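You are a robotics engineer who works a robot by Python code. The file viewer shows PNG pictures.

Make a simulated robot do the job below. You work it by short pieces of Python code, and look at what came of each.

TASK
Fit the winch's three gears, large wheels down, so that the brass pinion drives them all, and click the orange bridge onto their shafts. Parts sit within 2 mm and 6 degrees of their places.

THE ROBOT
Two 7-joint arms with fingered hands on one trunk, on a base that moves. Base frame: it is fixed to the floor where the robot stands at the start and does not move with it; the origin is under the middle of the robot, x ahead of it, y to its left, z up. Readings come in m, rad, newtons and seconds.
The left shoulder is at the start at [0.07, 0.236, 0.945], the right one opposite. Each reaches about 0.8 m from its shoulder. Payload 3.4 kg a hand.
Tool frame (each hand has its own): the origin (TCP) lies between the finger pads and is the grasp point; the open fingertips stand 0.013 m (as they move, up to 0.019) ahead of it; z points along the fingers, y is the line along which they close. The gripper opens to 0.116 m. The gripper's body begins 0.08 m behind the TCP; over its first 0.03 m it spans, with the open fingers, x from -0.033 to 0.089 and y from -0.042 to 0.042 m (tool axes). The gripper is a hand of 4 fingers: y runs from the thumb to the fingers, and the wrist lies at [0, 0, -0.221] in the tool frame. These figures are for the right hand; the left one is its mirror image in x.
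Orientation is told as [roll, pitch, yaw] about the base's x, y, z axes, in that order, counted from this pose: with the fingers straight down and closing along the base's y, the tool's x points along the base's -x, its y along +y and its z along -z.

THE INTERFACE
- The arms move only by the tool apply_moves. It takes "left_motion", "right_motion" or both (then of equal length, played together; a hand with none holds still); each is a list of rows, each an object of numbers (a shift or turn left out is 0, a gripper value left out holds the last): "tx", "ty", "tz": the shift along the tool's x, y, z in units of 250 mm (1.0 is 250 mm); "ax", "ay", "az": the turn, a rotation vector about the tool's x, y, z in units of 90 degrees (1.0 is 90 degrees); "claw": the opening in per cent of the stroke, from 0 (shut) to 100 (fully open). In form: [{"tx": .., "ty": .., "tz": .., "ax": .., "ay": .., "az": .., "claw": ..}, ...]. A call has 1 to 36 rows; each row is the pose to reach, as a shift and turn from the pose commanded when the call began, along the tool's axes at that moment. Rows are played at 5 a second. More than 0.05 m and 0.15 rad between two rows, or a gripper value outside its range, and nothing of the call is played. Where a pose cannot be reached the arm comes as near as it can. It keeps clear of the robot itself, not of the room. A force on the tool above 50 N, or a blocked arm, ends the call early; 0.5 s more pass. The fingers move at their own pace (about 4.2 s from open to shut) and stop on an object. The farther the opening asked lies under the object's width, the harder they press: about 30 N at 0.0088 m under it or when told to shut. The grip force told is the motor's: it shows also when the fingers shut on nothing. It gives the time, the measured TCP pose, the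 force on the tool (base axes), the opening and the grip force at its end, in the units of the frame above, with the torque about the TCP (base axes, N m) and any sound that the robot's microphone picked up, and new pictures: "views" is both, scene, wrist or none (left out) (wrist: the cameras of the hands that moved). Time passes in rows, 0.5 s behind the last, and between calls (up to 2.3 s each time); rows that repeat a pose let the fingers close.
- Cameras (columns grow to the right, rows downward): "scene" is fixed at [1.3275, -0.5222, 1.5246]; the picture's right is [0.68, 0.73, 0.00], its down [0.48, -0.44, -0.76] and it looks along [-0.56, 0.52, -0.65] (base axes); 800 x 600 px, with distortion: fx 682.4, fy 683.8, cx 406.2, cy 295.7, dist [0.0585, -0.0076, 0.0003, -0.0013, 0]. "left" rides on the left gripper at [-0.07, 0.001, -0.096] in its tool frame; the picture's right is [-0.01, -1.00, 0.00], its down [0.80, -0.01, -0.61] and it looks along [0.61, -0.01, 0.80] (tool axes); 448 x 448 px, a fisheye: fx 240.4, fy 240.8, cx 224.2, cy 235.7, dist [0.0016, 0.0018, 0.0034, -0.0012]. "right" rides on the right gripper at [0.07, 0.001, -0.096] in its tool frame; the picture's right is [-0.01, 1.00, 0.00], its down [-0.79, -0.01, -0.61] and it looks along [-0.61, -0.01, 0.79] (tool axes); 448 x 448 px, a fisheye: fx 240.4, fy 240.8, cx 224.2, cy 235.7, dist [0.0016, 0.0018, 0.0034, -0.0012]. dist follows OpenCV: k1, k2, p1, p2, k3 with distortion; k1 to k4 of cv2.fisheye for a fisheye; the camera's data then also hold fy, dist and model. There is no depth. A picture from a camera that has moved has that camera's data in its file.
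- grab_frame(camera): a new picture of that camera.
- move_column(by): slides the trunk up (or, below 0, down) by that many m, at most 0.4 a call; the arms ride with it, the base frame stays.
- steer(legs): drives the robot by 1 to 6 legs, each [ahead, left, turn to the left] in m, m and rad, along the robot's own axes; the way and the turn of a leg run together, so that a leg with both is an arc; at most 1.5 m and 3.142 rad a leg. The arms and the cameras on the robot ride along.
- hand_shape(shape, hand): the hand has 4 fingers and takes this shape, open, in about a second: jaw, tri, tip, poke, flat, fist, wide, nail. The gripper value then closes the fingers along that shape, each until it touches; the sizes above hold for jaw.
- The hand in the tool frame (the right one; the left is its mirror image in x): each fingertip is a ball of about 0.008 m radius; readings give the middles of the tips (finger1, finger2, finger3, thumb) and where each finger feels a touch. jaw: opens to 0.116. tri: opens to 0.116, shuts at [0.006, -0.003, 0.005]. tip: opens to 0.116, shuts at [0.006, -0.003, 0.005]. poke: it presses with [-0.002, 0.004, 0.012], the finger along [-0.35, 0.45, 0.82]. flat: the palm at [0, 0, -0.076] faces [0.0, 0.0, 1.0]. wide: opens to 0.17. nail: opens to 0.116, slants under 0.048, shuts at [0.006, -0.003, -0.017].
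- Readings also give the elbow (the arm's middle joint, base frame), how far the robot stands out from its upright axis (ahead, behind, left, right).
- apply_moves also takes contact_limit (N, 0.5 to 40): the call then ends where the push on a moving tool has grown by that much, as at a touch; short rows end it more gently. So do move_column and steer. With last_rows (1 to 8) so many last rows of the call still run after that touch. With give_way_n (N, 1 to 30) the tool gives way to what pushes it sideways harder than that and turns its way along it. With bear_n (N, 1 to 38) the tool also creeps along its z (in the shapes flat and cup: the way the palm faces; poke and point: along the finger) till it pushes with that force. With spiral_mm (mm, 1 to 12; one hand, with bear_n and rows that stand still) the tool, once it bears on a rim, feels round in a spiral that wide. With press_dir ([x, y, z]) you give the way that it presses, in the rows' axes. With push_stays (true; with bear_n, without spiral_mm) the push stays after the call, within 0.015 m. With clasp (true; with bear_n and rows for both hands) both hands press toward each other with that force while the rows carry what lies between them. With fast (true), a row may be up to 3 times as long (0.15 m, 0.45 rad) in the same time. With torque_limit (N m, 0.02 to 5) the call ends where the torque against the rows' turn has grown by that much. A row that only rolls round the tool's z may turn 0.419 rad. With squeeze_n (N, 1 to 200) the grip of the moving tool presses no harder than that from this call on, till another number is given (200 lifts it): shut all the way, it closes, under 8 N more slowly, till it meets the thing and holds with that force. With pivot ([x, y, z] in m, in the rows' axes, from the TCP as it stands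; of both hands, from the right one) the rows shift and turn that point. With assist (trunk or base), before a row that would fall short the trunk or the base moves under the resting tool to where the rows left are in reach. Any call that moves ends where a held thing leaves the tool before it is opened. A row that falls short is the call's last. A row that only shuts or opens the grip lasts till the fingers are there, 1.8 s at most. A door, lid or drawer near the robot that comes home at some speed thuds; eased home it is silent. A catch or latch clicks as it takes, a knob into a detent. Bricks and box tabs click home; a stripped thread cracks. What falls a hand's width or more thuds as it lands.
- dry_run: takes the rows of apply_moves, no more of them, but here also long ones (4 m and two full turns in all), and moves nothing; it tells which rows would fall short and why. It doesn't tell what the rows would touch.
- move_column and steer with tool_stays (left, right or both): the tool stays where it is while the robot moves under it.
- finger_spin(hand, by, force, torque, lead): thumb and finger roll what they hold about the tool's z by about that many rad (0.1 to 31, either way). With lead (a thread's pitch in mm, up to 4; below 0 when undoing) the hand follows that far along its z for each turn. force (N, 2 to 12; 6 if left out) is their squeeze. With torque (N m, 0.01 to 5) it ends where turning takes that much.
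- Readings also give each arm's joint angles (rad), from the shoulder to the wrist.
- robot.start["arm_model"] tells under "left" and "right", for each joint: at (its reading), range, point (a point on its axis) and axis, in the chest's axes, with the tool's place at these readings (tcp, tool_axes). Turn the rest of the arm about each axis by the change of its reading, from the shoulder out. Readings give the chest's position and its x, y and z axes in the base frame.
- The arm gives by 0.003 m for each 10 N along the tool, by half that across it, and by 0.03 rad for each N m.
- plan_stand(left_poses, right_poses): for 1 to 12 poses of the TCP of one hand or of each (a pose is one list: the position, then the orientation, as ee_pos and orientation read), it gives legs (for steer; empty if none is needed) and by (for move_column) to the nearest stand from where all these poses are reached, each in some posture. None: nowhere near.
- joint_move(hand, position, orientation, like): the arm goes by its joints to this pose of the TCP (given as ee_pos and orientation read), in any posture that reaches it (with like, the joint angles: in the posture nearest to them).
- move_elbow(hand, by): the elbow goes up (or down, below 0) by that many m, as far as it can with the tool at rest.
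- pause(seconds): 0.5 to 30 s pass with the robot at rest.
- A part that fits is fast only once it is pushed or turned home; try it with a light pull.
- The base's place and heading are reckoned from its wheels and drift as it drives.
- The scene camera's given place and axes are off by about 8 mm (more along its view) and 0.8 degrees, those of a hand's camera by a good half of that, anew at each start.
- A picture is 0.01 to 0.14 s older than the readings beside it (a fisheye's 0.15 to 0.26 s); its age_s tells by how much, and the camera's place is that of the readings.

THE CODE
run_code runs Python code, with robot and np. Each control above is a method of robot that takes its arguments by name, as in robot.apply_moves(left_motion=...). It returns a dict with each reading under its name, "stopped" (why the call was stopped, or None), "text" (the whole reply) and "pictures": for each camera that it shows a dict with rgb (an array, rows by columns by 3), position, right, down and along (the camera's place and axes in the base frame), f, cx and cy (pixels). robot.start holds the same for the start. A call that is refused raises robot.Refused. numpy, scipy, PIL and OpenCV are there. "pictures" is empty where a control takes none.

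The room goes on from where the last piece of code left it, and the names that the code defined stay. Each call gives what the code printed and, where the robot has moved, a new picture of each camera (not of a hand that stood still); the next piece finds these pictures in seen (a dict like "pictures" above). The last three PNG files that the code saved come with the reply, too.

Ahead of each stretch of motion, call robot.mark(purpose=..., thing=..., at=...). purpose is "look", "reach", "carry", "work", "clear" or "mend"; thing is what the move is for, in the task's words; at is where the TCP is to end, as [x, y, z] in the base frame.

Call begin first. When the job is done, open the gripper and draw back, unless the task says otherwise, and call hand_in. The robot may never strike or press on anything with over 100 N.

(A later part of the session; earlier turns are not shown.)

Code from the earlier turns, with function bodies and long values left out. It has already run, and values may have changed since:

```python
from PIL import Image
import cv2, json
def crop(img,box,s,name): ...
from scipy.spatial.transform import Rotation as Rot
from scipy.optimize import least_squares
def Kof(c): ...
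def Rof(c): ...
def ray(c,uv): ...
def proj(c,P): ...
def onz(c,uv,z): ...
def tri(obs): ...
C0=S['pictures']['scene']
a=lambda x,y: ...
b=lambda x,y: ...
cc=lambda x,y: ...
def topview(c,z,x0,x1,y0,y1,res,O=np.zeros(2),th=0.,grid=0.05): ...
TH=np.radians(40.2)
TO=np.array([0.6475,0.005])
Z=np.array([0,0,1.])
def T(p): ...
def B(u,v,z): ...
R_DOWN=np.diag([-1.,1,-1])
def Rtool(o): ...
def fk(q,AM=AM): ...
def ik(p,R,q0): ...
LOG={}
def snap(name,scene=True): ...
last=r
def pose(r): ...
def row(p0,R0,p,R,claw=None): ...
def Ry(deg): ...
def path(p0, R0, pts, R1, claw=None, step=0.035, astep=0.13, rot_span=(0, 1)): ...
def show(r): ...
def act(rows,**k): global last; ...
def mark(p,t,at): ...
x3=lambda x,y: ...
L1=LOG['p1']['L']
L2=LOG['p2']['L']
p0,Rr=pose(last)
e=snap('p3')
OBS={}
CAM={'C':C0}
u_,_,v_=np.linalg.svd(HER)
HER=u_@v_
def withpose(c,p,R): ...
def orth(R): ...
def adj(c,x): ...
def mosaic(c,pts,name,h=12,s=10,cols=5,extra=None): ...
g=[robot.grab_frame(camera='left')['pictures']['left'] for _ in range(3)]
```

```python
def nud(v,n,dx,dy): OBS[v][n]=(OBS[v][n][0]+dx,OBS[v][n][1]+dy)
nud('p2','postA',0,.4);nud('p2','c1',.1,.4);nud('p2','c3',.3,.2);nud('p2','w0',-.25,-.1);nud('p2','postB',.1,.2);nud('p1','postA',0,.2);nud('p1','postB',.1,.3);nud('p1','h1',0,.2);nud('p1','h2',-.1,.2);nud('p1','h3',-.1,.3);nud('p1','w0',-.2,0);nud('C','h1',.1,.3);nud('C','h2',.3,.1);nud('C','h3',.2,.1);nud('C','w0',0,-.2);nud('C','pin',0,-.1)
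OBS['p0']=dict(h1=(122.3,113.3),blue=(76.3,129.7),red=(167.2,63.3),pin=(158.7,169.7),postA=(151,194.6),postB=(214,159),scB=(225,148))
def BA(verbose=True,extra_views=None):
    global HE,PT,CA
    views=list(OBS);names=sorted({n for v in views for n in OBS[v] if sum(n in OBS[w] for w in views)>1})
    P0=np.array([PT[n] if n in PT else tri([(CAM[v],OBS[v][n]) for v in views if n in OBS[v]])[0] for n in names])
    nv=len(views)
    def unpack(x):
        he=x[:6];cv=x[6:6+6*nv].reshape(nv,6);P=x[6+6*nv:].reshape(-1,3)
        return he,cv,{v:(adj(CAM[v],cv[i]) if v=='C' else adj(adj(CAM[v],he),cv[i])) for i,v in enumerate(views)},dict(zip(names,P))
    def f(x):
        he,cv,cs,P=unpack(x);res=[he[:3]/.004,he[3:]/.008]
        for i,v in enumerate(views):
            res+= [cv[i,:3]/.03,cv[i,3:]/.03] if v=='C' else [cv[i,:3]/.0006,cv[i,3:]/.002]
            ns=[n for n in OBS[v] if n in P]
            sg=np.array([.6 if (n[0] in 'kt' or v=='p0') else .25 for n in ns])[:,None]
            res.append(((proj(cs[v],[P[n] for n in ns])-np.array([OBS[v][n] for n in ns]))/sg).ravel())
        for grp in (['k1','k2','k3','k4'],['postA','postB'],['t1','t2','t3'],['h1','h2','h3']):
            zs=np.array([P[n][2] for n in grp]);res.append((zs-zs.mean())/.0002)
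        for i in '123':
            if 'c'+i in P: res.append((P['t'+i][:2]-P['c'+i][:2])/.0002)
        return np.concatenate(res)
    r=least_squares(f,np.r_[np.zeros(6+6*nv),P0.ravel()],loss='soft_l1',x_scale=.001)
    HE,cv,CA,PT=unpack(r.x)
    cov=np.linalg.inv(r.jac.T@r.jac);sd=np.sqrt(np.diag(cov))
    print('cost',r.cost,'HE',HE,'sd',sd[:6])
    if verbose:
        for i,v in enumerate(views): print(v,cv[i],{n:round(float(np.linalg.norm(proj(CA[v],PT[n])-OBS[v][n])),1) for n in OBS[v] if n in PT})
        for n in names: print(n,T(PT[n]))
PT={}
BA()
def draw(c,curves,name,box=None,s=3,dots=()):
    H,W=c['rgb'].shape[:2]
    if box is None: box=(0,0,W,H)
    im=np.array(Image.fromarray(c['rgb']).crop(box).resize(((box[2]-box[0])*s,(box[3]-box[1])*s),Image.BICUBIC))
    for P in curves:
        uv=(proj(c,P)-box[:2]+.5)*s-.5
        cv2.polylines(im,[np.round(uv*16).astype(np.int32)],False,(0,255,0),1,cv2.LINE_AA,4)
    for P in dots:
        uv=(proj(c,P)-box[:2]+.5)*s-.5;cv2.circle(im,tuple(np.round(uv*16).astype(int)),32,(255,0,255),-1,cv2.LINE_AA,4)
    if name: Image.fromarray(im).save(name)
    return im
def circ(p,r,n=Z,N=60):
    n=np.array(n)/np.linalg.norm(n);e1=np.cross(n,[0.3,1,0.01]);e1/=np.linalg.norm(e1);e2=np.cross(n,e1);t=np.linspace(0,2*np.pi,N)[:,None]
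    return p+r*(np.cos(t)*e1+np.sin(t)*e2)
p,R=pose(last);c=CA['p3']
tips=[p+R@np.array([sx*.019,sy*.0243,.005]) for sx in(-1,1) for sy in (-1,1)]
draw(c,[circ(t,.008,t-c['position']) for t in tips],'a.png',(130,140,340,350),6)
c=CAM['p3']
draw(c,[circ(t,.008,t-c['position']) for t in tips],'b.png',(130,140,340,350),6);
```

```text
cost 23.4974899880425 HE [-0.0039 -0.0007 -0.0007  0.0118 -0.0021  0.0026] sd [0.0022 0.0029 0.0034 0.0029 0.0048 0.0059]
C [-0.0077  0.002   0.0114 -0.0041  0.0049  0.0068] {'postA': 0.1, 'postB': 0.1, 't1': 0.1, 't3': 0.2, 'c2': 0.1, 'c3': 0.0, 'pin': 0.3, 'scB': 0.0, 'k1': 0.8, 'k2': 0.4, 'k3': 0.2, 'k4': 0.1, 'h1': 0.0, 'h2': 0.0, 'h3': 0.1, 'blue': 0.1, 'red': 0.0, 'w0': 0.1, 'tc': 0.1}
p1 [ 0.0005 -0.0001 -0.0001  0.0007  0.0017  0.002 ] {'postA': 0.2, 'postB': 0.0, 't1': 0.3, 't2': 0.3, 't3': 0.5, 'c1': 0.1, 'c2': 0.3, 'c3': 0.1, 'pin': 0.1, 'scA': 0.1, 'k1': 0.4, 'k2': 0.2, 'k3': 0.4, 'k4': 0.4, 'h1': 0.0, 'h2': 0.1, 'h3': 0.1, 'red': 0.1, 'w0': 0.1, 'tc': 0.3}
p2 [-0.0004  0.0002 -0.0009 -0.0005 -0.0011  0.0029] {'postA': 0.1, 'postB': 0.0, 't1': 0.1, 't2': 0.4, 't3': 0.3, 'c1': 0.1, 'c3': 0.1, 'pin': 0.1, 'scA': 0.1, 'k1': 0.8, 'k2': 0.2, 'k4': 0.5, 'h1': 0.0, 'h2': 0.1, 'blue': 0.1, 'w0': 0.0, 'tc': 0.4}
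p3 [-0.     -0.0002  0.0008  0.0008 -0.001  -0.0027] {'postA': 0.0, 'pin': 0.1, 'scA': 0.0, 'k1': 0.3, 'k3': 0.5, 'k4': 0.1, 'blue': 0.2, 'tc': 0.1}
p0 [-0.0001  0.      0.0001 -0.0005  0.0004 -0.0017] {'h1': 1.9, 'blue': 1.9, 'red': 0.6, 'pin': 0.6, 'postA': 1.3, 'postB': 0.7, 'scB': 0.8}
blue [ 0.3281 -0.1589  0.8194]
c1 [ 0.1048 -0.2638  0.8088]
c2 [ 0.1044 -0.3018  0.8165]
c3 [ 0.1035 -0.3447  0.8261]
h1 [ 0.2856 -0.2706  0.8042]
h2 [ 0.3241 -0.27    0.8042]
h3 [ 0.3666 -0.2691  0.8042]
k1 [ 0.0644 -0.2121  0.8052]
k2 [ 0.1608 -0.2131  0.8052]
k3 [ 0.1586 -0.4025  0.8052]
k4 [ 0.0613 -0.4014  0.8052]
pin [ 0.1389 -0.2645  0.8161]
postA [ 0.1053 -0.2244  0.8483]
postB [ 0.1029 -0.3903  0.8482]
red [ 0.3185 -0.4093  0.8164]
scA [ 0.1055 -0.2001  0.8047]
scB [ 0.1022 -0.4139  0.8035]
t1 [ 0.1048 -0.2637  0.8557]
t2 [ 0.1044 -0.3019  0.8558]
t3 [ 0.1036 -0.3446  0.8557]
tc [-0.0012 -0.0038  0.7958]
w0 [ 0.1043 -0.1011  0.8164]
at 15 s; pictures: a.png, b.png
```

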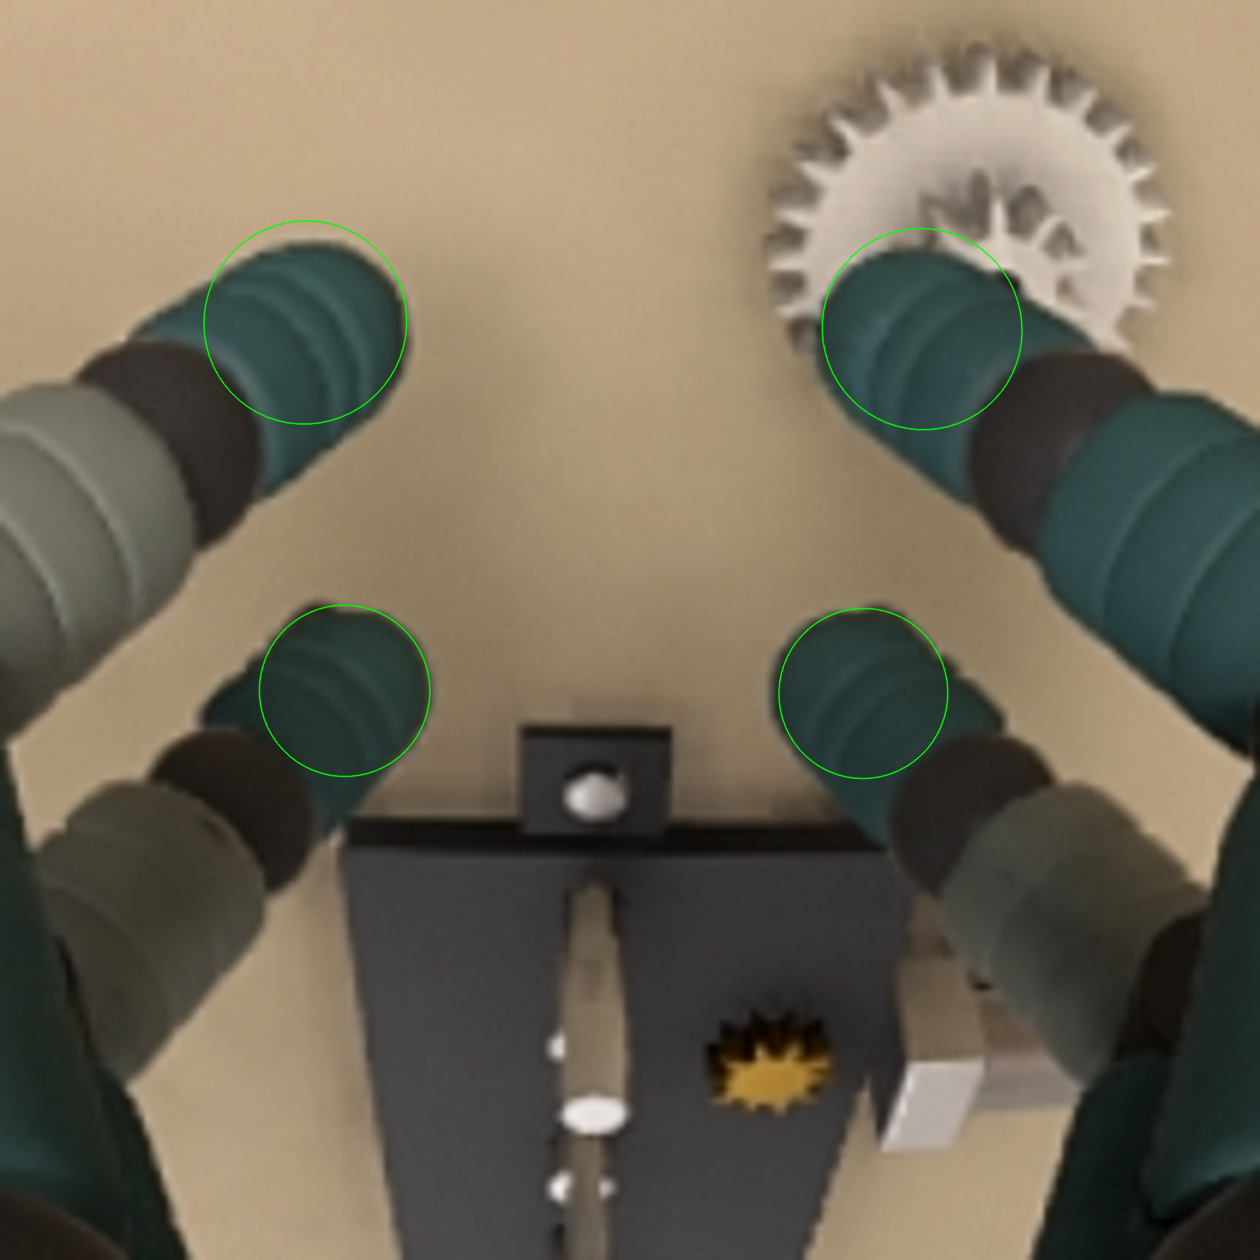

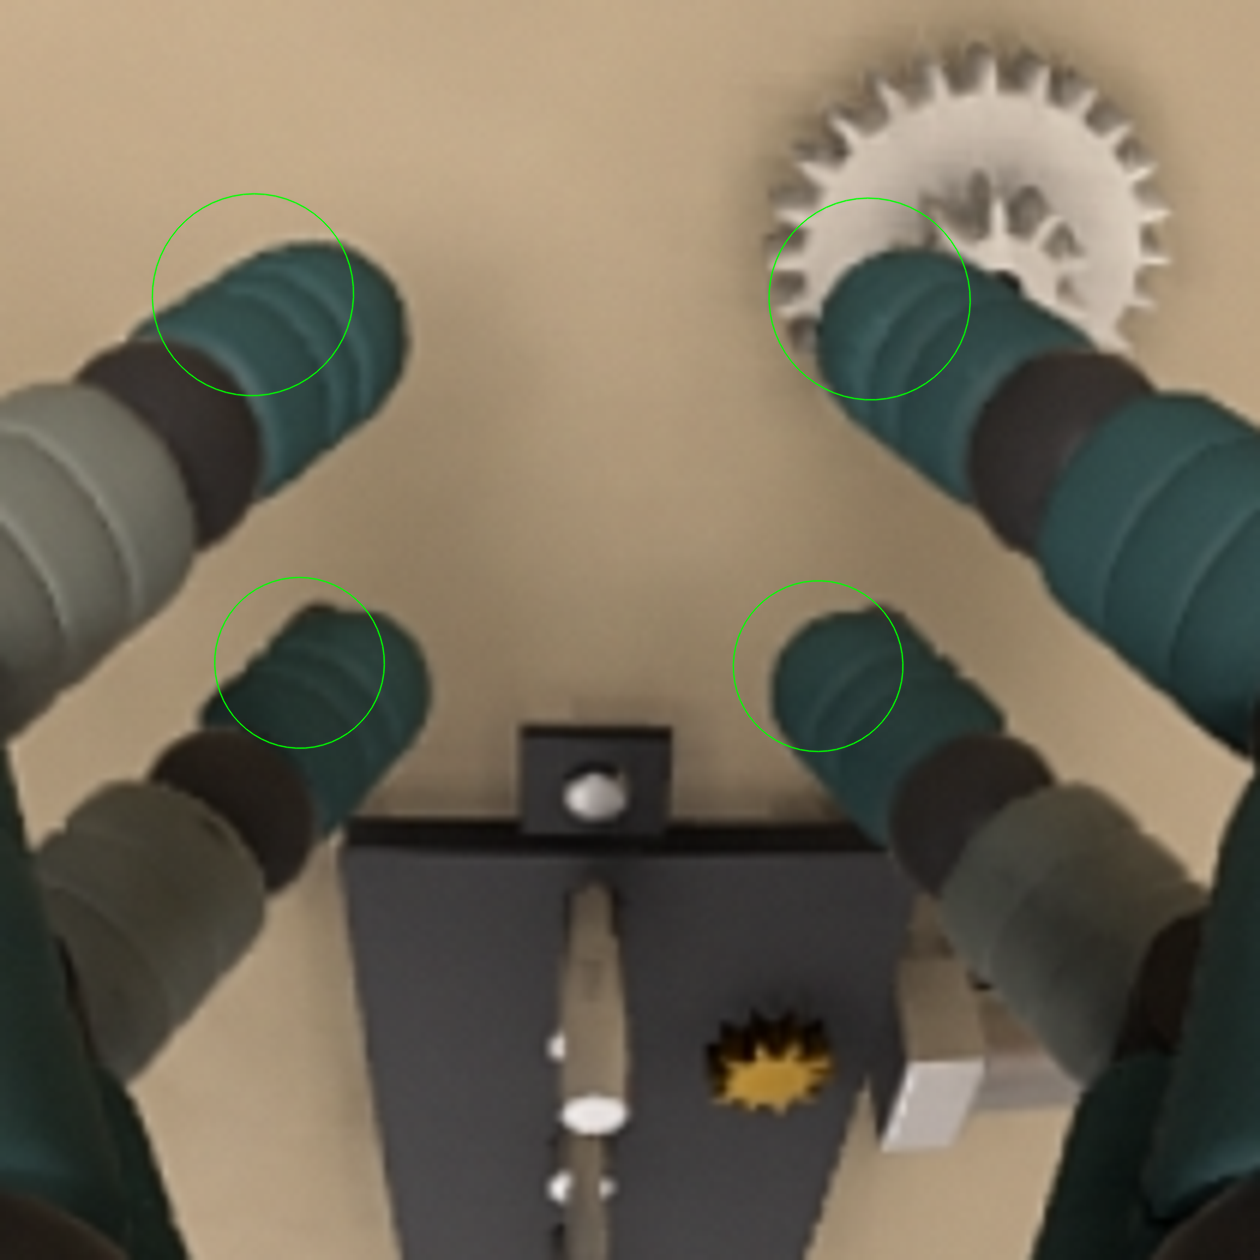

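```python
HEp=np.array([-0.0695,0.0005,-0.096])
x6=lambda x,y:(130+x/6-.5,140+y/6-.5)
TIPOBS=[((-.019,1,.005),x6(310,336)),((-.019,-1,.005),x6(917,343)),((.019,1,.005),x6(347,694)),((.019,-1,.005),x6(858,697))]
CT0=withpose(CAM['p3'],HEp,HER)
del OBS['p0']['h1'],OBS['p0']['blue']
def BA(verbose=True):
    global HE,PT,CA,CT
    views=list(OBS);names=sorted({n for v in views for n in OBS[v] if sum(n in OBS[w] for w in views)>1})
    P0=np.array([PT[n] if n in PT else tri([(CAM[v],OBS[v][n]) for v in views if n in OBS[v]])[0] for n in names])
    nv=len(views)
    def unpack(x):
        he=x[:6];cv=x[7:7+6*nv].reshape(nv,6);P=x[7+6*nv:].reshape(-1,3)
        return he,cv,{v:(adj(CAM[v],cv[i]) if v=='C' else adj(adj(CAM[v],he),cv[i])) for i,v in enumerate(views)},dict(zip(names,P))
    def f(x):
        he,cv,cs,P=unpack(x);res=[he[:3]/.003,he[3:]/.006,[x[6]/.0004]]
        ct=adj(CT0,he)
        for t,uv in TIPOBS: res.append((proj(ct,[t[0],t[1]*(.0241+x[6]),t[2]])-uv)/[.4,1.])
        for i,v in enumerate(views):
            res+= [cv[i,:3]/.03,cv[i,3:]/.03] if v=='C' else [cv[i,:3]/.0007,cv[i,3:]/.0025]
            ns=[n for n in OBS[v] if n in P]
            sg=np.array([.6 if (n[0] in 'kt' or v=='p0') else .25 for n in ns])[:,None]
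            res.append(((proj(cs[v],[P[n] for n in ns])-np.array([OBS[v][n] for n in ns]))/sg).ravel())
        for grp in (['k1','k2','k3','k4'],['postA','postB'],['t1','t2','t3'],['h1','h2','h3']):
            zs=np.array([P[n][2] for n in grp]);res.append((zs-zs.mean())/.0002)
        for i in '123': res.append((P['t'+i][:2]-P['c'+i][:2])/.0002)
        return np.concatenate(res)
    r=least_squares(f,np.r_[np.zeros(7+6*nv),P0.ravel()],loss='soft_l1',x_scale=.001)
    HE,cv,CA,PT=unpack(r.x);CT=adj(CT0,HE)
    cov=np.linalg.inv(r.jac.T@r.jac);sd=np.sqrt(np.diag(cov))
    print('cost',r.cost,'HE',HE,'sd',sd[:6],'cam in tool',CT['position'])
    if verbose:
        for i,v in enumerate(views): print(v,cv[i],{n:e for n in OBS[v] if n in PT for e in [round(float(np.linalg.norm(proj(CA[v],PT[n])-OBS[v][n])),1)] if e>.4})
        for n in names: print(n,T(PT[n]))
BA()
def avg(cam,n=4):
    g=[robot.grab_frame(camera=cam)['pictures'][cam] for _ in range(n)];c=dict(g[-1]);c['rgb']=np.round(np.mean([x['rgb'] for x in g],0)).astype(np.uint8);return c
def scene_now():
    c=dict(CA['C']);c['rgb']=avg('scene')['rgb'];return c
Cn=scene_now()
def tv(c,p,h=.04,res=.0002):
    t=T(p);im=topview(c,t[2],t[0]-h,t[0]+h,t[1]-h,t[1]+h,res,TO,TH,grid=0)[:int(round(2*h/res)),:int(round(2*h/res))].copy();n=int(round(h/res));cv2.drawMarker(im,(n,n),(0,255,0),cv2.MARKER_CROSS,12,1);return im
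def darkc(c,uv,r=4):
    g=c['rgb'].astype(float).sum(2)
    for _ in range(4):
        Y,X=np.mgrid[:g.shape[0],:g.shape[1]];m=np.hypot(X-uv[0],Y-uv[1])<r
        lo_,hi_=g[m].min(),np.percentile(g[m],85);w=np.clip((hi_-g[m])/(hi_-lo_)-.15,0,.55);uv=np.array([(X[m]*w).sum(),(Y[m]*w).sum()])/w.sum()
    return uv
w1uv=darkc(Cn,(473,339),3.5);W1=onz(Cn,w1uv,PT['w0'][2]);print(w1uv,T(W1))
dz=lambda p,d:p+Z*d
Image.fromarray(np.vstack([np.hstack([tv(CA['p2'],dz(PT['w0'],-.012)),tv(CA['p3'],W1),tv(Cn,W1)]),np.hstack([tv(CA['p2'],PT['pin']),tv(CA['p3'],dz(W1,-.012)),tv(Cn,dz(W1,-.012))]),
 np.hstack([tv(CA['p1'],dz(PT['red'],-.012)),tv(CA['p2'],dz(PT['blue'],-.015)),tv(Cn,dz(PT['blue'],-.015))])])).save('a.png')
def polar(c,p,r,N=720,R=np.eye(3)):
    t=np.arange(N)*2*np.pi/N;P=p+r*np.c_[np.cos(t+TH),np.sin(t+TH),0*t]@R.T
    uv=proj(c,P).astype(np.float32);return t,cv2.remap(c['rgb'].astype(np.float32),uv[None,:,0],uv[None,:,1],cv2.INTER_CUBIC)[0]
for n,c,p,r in [('white',CA['p2'],dz(PT['w0'],-.012),.0225),('wsm',CA['p2'],PT['w0'],.0095),('pin',CA['p2'],PT['pin'],.0108),('red',CA['p1'],dz(PT['red'],-.012),.028),('red',Cn,dz(PT['red'],-.012),.028),('rsm',Cn,PT['red'],.0095),('blue',CA['p2'],dz(PT['blue'],-.015),.032),('blue',Cn,dz(PT['blue'],-.015),.032)]:
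    t,s=polar(c,p,r);F=np.fft.rfft(s.sum(1));k=np.argsort(-abs(F[7:50]))[:3]+7;print(n,k,abs(F[k]).round(),np.degrees(-np.angle(F[k[0]])/k[0]))
```

```text
cost 16.783165777696677 HE [-0.0034 -0.0009 -0.0014  0.0112 -0.0034 -0.    ] sd [0.0004 0.0004 0.0013 0.0027 0.003  0.0034] cam in tool [-0.071   0.0039 -0.0966]
C [-0.005   0.0019  0.0124 -0.0036  0.0023  0.0072] {'k1': 0.8}
p1 [ 0.0003 -0.0002  0.      0.0007  0.0021  0.0022] {'t3': 0.5, 'k3': 0.5}
p2 [-0.0004  0.0001 -0.0009 -0.0006 -0.001   0.0029] {'k1': 0.8, 'k4': 0.5}
p3 [-0.0001 -0.      0.0009  0.001  -0.0013 -0.0028] {}
p0 [-0.0002  0.     -0.0001  0.0001 -0.0008 -0.0014] {'red': 0.5, 'postA': 1.2, 'postB': 0.8, 'scB': 0.5}
blue [ 0.3278 -0.1581  0.8196]
c1 [ 0.105  -0.2632  0.8095]
c2 [ 0.1047 -0.3013  0.8172]
c3 [ 0.1039 -0.3441  0.8268]
h1 [ 0.2856 -0.2698  0.8045]
h2 [ 0.324  -0.2692  0.8045]
h3 [ 0.3664 -0.2682  0.8045]
k1 [ 0.0645 -0.2117  0.8059]
k2 [ 0.1609 -0.2126  0.8059]
k3 [ 0.1589 -0.4017  0.8059]
k4 [ 0.0617 -0.4008  0.8059]
pin [ 0.1391 -0.2639  0.8167]
postA [ 0.1055 -0.2239  0.8489]
postB [ 0.1034 -0.3896  0.8488]
red [ 0.3187 -0.4083  0.8166]
scA [ 0.1056 -0.1997  0.8053]
scB [ 0.1025 -0.4126  0.8032]
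t1 [ 0.105  -0.2632  0.8563]
t2 [ 0.1047 -0.3013  0.8564]
t3 [ 0.1039 -0.3441  0.8563]
tc [-0.0014 -0.0036  0.7966]
w0 [ 0.1042 -0.1007  0.817 ]
[472.8122 338.3787] [ 0.1852 -0.1126  0.817 ]
white [24 23 49] [71916. 31114.  8070.] 3.9031272537206343
wsm [10  9 20] [56720. 25472. 20656.] -9.788132363681003
pin [10 20  9] [47620. 11955. 10750.] -1.0228942527429872
red [27 28 30] [14400.  7053.  5245.] 3.126874768350116
red [27  8  7] [26818. 21094. 18504.] -2.1446472721979077
rsm [10  9  8] [19361. 15470.  7272.] -11.197978348001097
blue [31 33 32] [26942. 10062.  7409.] -3.011843961996432
blue [31 32 28] [24574.  7580.  6047.] 5.725682804588915
at 15 s; pictures: a.png
```

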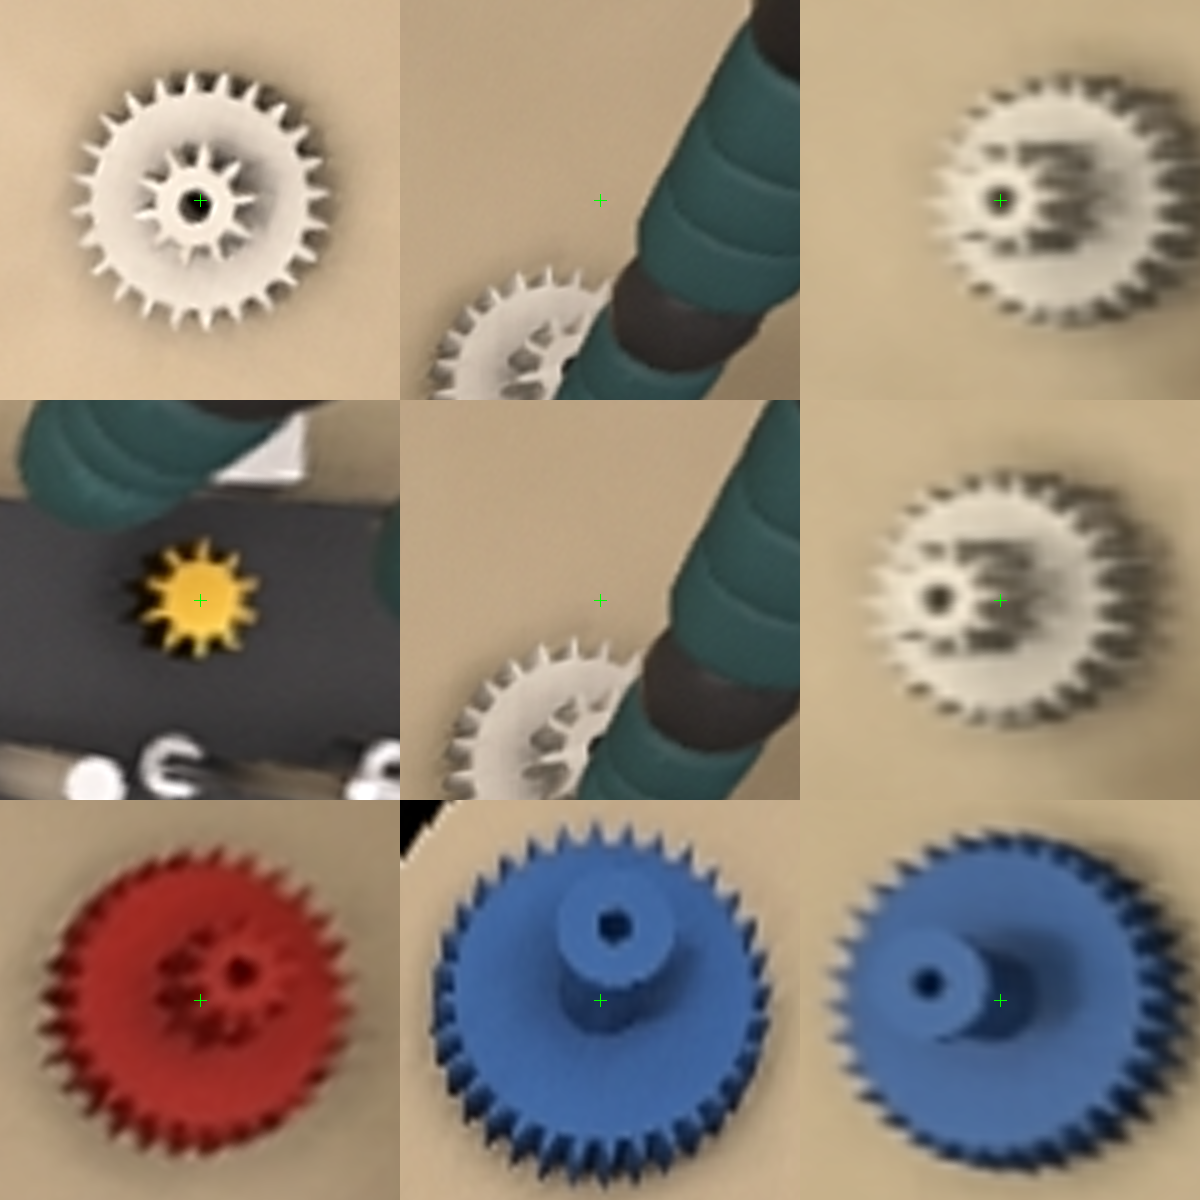

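```python
GE=dict(white=dict(N=24,n=10,H=.020),red=dict(N=28,n=10,H=.020),blue=dict(N=32,n=0,H=.0225),pin=dict(N=10,n=None,H=.008))
def outline(N,ph,wr=.0027,wt=.0007,ad=.0019,de=.0025):
    rp=N*.001;pts=[]
    for k in range(N):
        t=ph+2*np.pi*k/N;e=np.array([np.cos(t),np.sin(t)]);n=np.array([-e[1],e[0]]);r0=np.sqrt((rp-de)**2-wr**2/4)
        pts+=[e*r0-n*wr/2,e*(rp+ad)-n*wt/2,e*(rp+ad)+n*wt/2,e*r0+n*wr/2]
    return np.array(pts)
def ring(r,n=32): t=np.arange(n)*2*np.pi/n;return r*np.c_[np.cos(t),np.sin(t)]
RT=Rot.from_euler('z',TH).as_matrix()
# pose x: u,v,z of the wheel's top face centre, tilt about u, tilt about v, phase large, phase small, total height
def gframe(x): return B(*x[:3]),RT@Rot.from_rotvec([x[3],x[4],0]).as_matrix()
def gparts(g,x):
    G=GE[g];parts=[(outline(G['N'],x[5]),-.008,0,1,2)]
    if G['n'] is not None:
        parts.append((outline(10,x[6]) if G['n'] else ring(.012),0,x[7]-.008,3,4));parts.append((ring(.0033),x[7]-.008,x[7]-.008,5,5))
    return parts
def render(c,parts,p,R,box,ss=8,ncl=6,blur=.55):
    w,h=box[2]-box[0],box[3]-box[1];lab=np.zeros((h*ss,w*ss),np.uint8)
    for o,z0,z1,ls,lt in parts:
        uv=[np.round(((proj(c,p+np.c_[o,np.full(len(o),z)]@R.T)-box[:2]+.5)*ss-.5)*16).astype(np.int32) for z in (z0,z1)]
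        if z1>z0:
            for i in range(len(o)): cv2.fillConvexPoly(lab,np.array([uv[0][i-1],uv[0][i],uv[1][i],uv[1][i-1]]),ls,cv2.LINE_8,4)
        cv2.fillPoly(lab,[uv[1]],lt,cv2.LINE_8,4)
    return np.stack([cv2.GaussianBlur(cv2.resize((lab==k).astype(np.float32),(w,h),interpolation=cv2.INTER_AREA),(0,0),blur) for k in range(ncl)],-1)
def fingermask(c,p,R,halves):
    m=np.zeros(c['rgb'].shape[:2],np.uint8)
    for sx,hw in zip((-1,1),halves):
        for sy in (-1,1):
            for s in np.linspace(0,1,25):
                q=p+R@np.array([sx*.019,sy*(hw+s*(.056-hw)),.005-s*.052]);rr=.009+.005*s
                cv2.fillPoly(m,[np.round(proj(c,circ(q,rr,q-c['position'],24))).astype(np.int32)],1)
    return m>0
def gfit(g,x0,views,free,name=None,it=8,nsec=10):
    x=np.array(x0,float);G=GE[g];rt=G['N']*.001+.002;st=np.array([2e-4,2e-4,2e-4,.008,.008,.008,.02,2e-4])
    for k in range(it):
        p,R=gframe(x);prep=[]
        for c,mask in views:
            hull=np.vstack([proj(c,circ(p+R[:,2]*z,r,R[:,2])) for z,r in((0,rt+.002),(-.008,rt),(x[7]-.008,.013))])
            box=np.r_[np.maximum(np.floor(hull.min(0))-3,0),np.minimum(np.ceil(hull.max(0))+4,c['rgb'].shape[1::-1])].astype(int)
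            m=np.zeros(c['rgb'].shape[:2],np.uint8);cv2.fillConvexPoly(m,cv2.convexHull(np.round(hull).astype(np.int32)),1);m=m>0
            if mask is not None: m&=~mask
            m=m[box[1]:box[3],box[0]:box[2]];I=c['rgb'][box[1]:box[3],box[0]:box[2]][m].astype(float)
            Y,X=np.nonzero(m);cen=proj(c,p)-box[:2];an=np.arctan2(Y-cen[1],X-cen[0])
            Bs=np.stack([np.ones_like(an)]+[f(j*an) for j in (1,2,3) for f in (np.cos,np.sin)],1)
            prep.append((c,box,m,I,Bs))
        def res(x,ret=False):
            p,R=gframe(x);out=[]
            for c,box,m,I,Bs in prep:
                A=render(c,gparts(g,x),p,R,box)[m];D=np.hstack([A[:,[j]]*Bs for j in range(4)]+[A[:,4:]])
                co=np.linalg.solve(D.T@D+.05*np.eye(D.shape[1]),D.T@I);out.append((D@co-I) if not ret else D@co)
            return out if ret else np.concatenate(out).ravel()
        r0=res(x);J=np.stack([(res(x+st*(np.arange(8)==j))-res(x-st*(np.arange(8)==j)))/2 for j in free],1)
        w=1/(1+(r0/(2.5*np.median(abs(r0))*1.48))**2);dx=-np.linalg.solve(J.T@(J*w[:,None]),J.T@(w*r0))
        x[free]+=np.clip(dx*1.2,-4,4)*st[free]
        if abs(dx).max()<.08: break
    print(g,'uvz',x[:3],'tilt',np.degrees(x[3:5]).round(1),'ph',np.degrees(x[5:7]).round(1),'H',round(x[7],4),'rms',r0.std().round(1),'it',k)
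    if name:
        p,R=gframe(x);ims=[]
        for (c,box,m,I,Bs),fit in zip(prep,res(x,True)):
            s=max(2,int(640/(box[2]-box[0])));cur=[p+np.c_[np.vstack([o,o[:1]]),np.full(len(o)+1,z1)]@R.T for o,z0,z1,_,_ in gparts(g,x)]
            im=draw(c,cur,None,tuple(box),s);f=np.zeros(m.shape+(3,),np.uint8);f[m]=np.clip(fit,0,255);f=cv2.resize(f,im.shape[1::-1],interpolation=cv2.INTER_CUBIC)
            ims.append(np.vstack([im,f]))
        Hh=max(i.shape[0] for i in ims);Image.fromarray(np.hstack([np.pad(i,((0,Hh-i.shape[0]),(0,0),(0,0))) for i in ims])).save(name)
    return x
def phase(c,p,N,r):
    t,s=polar(c,p,r);t2,s2=polar(c,p,r-.004);sig=-np.linalg.norm(s-np.median(s2,0),axis=1);return -np.angle((sig*np.exp(-1j*N*t)).sum())/N
CAM['p3']=avg('left');CA['p3']['rgb']=CAM['p3']['rgb'];Cn=scene_now();print(darkc(Cn,(473,339),3.5))
w0=T(PT['w0']);xw0=gfit('white',[w0[0],w0[1],w0[2]-.012,0,0,np.radians(3.9),np.radians(-9.8),.02],[(CA['p2'],None),(CA['C'],None)],[0,1,2,5,6,7],'b.png')
p,R=pose(last);fm=fingermask(CA['p3'],p,R,(.024,.024));w=T(W1)
xw=gfit('white',[w[0],w[1],w[2]-.012,0,0,phase(Cn,dz(W1,-.012),24,.023),phase(Cn,W1,10,.0095),.02],[(CA['p3'],fm),(Cn,None)],[0,1,5,6],'a.png')
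Image.fromarray(CAM['p3']['rgb']).resize((896,896)).save('c.png')
```

```text
[472.8141 338.3807]
white uvz [ 0.1044 -0.101   0.8067] tilt [0. 0.] ph [ 3.9 -9.6] H 0.0186 rms 22.7 it 7
white uvz [ 0.1854 -0.1122  0.805 ] tilt [0. 0.] ph [  2.1 -13.1] H 0.02 rms 16.6 it 7
at 15 s; pictures: b.png, a.png, c.png
```

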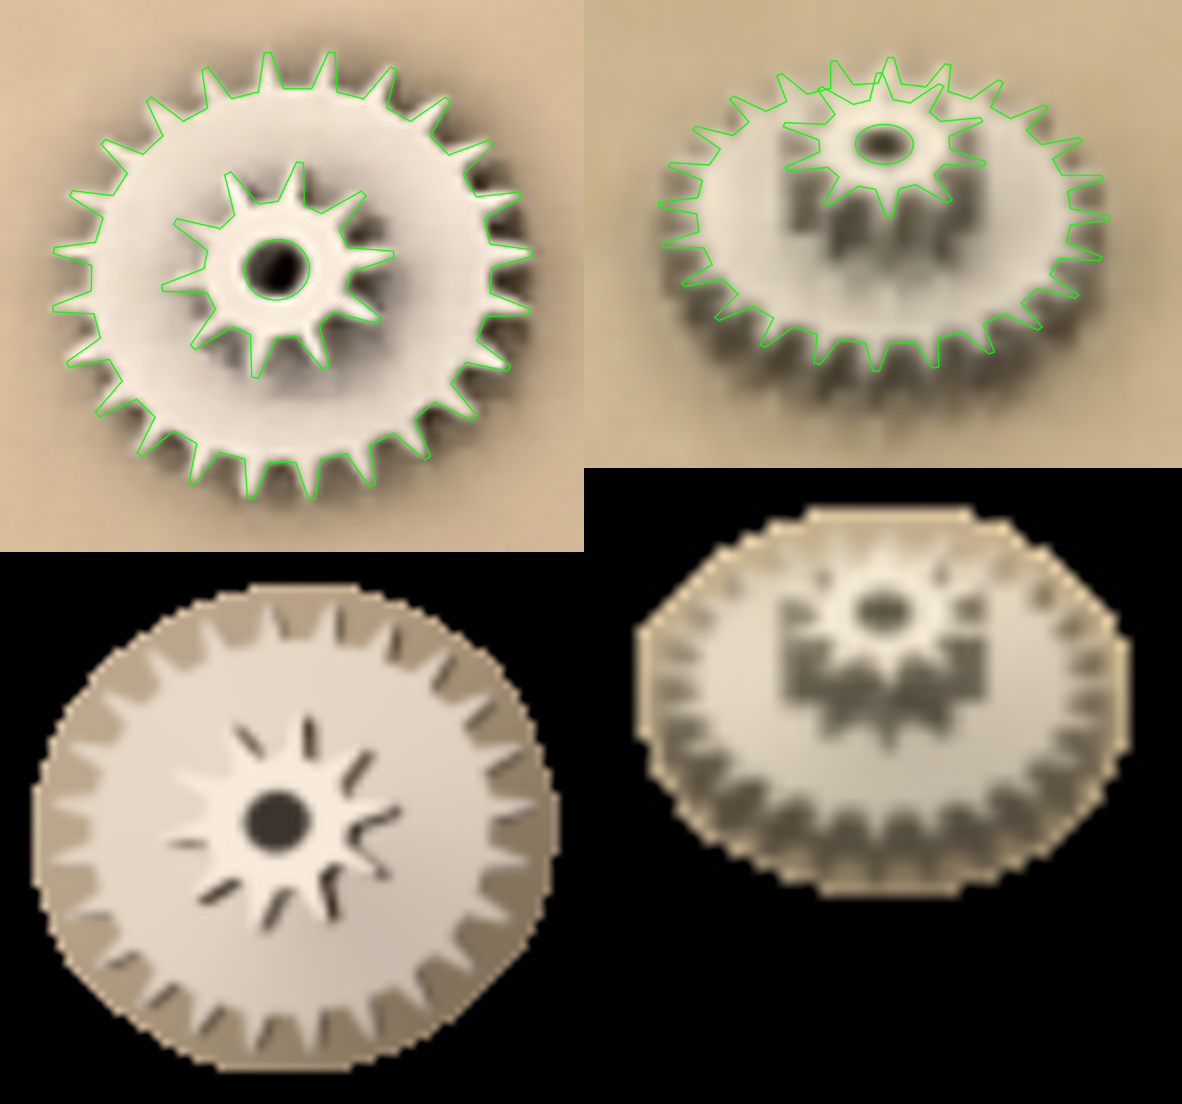

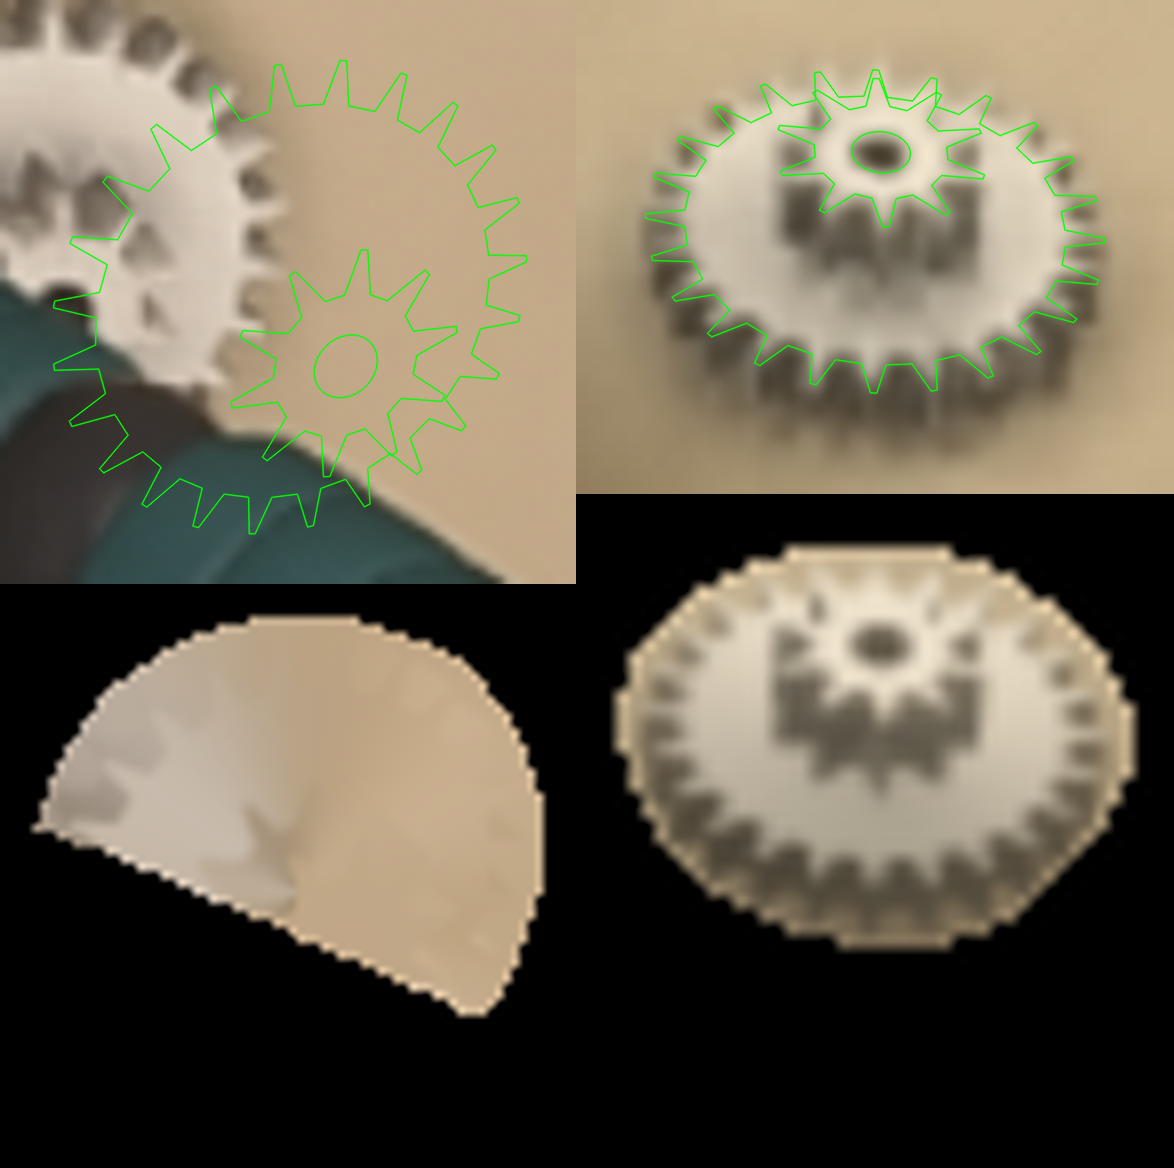

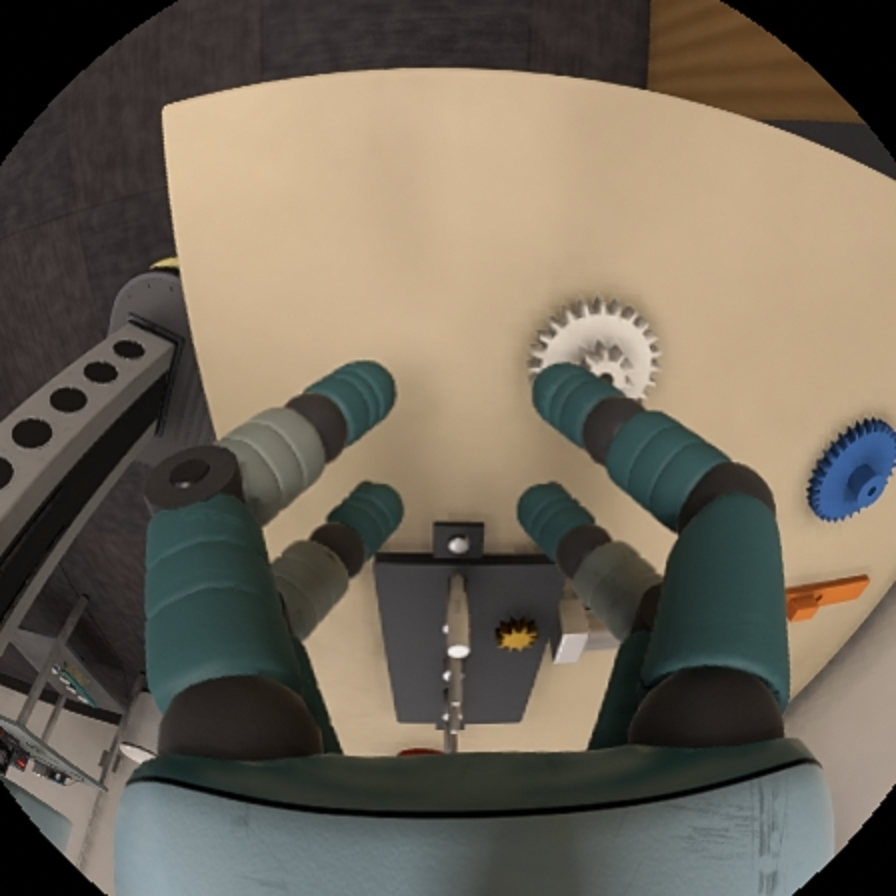

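```python
from math import comb
def path(p0,R0,pts,R1,claw=None,step=0.035,astep=0.13,rot_span=(0,1),tail=1):
    # Bezier curve, constant pace with an eased end
    P=np.array([p0]+list(pts)); n=len(P)-1; s=np.linspace(0,1,400)
    Cv=sum(comb(n,i)*((1-s)**(n-i)*s**i)[:,None]*P[i] for i in range(n+1))
    L=np.r_[0,np.cumsum(np.linalg.norm(np.diff(Cv,axis=0),axis=1))]
    w=Rot.from_matrix(R0.T@R1).as_rotvec()
    need=max(L[-1]/step,np.linalg.norm(w)/astep/(rot_span[1]-rot_span[0]))
    sp=np.r_[.5,np.ones(int(max(0,np.ceil(need-1.15)))),.5,.15] if need>.5 else np.array([1,.2]); fs=np.cumsum(sp)/sp.sum()
    rows=[]
    for f in list(fs)+[1.]*tail:
        p=np.array([np.interp(f*L[-1],L,Cv[:,j]) for j in range(3)]) if L[-1]>1e-9 else P[-1]
        g=np.clip((f-rot_span[0])/(rot_span[1]-rot_span[0]),0,1)
        rows.append(row(p0,R0,p,R0@Rot.from_rotvec(w*g).as_matrix(),claw))
    return rows
def pnp(c,obs,sp=.0007,sr=.0025):
    c0=adj(c,HE);ns=list(obs)
    f=lambda x:np.r_[x[:3]/sp,x[3:]/sr,((proj(adj(c0,x),[PT[n] for n in ns])-np.array([obs[n] for n in ns]))/np.array([.6 if n[0] in 'kt' else .25 for n in ns])[:,None]).ravel()]
    r=least_squares(f,np.zeros(6),x_scale=.001,loss='soft_l1');print('pnp',r.x,round(r.cost,1));return adj(c0,r.x)
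def toolof(c):
    R=orth(Rof(c))@Rof(CT).T;return c['position']-R@CT['position'],R
def ori(R): return Rot.from_matrix(R@R_DOWN).as_euler('xyz',degrees=True)
def snap(name):
    c=avg('left');CAM[name]=c;CA[name]=adj(c,HE);e=LOG[name]=dict(L=c,C=scene_now(),mv=last)
    p,R=toolof(CA[name]);print(' tool by cam pose',T(p),ori(R));return e
CMD=list(toolof(CA['p3']));print(T(CMD[0]),ori(CMD[1]))
CMD=[B(0.1035,-0.108,0.8697),Ry(130.)]
def go(pts,R1,claw=None,step=.035,astep=.13,rot_span=(0,1),tail=1,**k):
    global CMD
    r=act(path(CMD[0],CMD[1],pts,R1,claw,step,astep,rot_span,tail),**k)
    CMD=[np.array(pts[-1]),R1] if not r['stopped'] else list(pose(r))
    print(' CMD',T(CMD[0]),ori(CMD[1]));return r
NEAR=np.array([-.019,0,.005])
R1=Ry(130.2+4.9);tgt=B(.1854,-.1122,.838)-R1@NEAR
mark('reach','white gear',dz(tgt,-.024))
go([dz(tgt,.02),tgt],R1,claw=31,step=.025);e=snap('p4')
draw(CA['p4'],[],'a.png',dots=list(PT.values()));
```

```text
[ 0.1048 -0.1096  0.869 ] [ -0.0054  -0.426  130.0441]
t 17.1 stopped: None
 T [ 0.1877 -0.1308  0.8443] ori [ -0.2292  -0.3438 135.1607]
 left_ee_pos: [0.8753, 0.0263, 0.8443]
 left_force: [-0.3, 1.0, 0.1]
 left_moment: [-0.01, 0.01, -0.02]
 left_gripper_width: 0.035
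 left_finger_force: 0.2
 left_shape: tri
 left_fingertips: [[-0.0188, 0.0262, 0.0054], [0.0189, 0.0269, 0.0051], [0.0192, -0.0253, 0.0048], [-0.0187, -0.0263, 0.005]]
 left_joint angles: [1.77, 1.798, -1.826, 1.848, -1.639, 1.525, 0.675]
 left_elbow: [0.5775, -0.0397, 1.0819]
 left joints allow a turn about the tool's z of: [3.665, -2.269]
 chest position: [0.6272, -0.5458, 1.0945]
 CMD [ 0.187  -0.1311  0.843 ] [  0.    0.  135.1]
 tool by cam pose [ 0.1869 -0.1327  0.8419] [ -0.1444  -0.4734 135.2511]
at 17 s; pictures: scene, left, a.png
```

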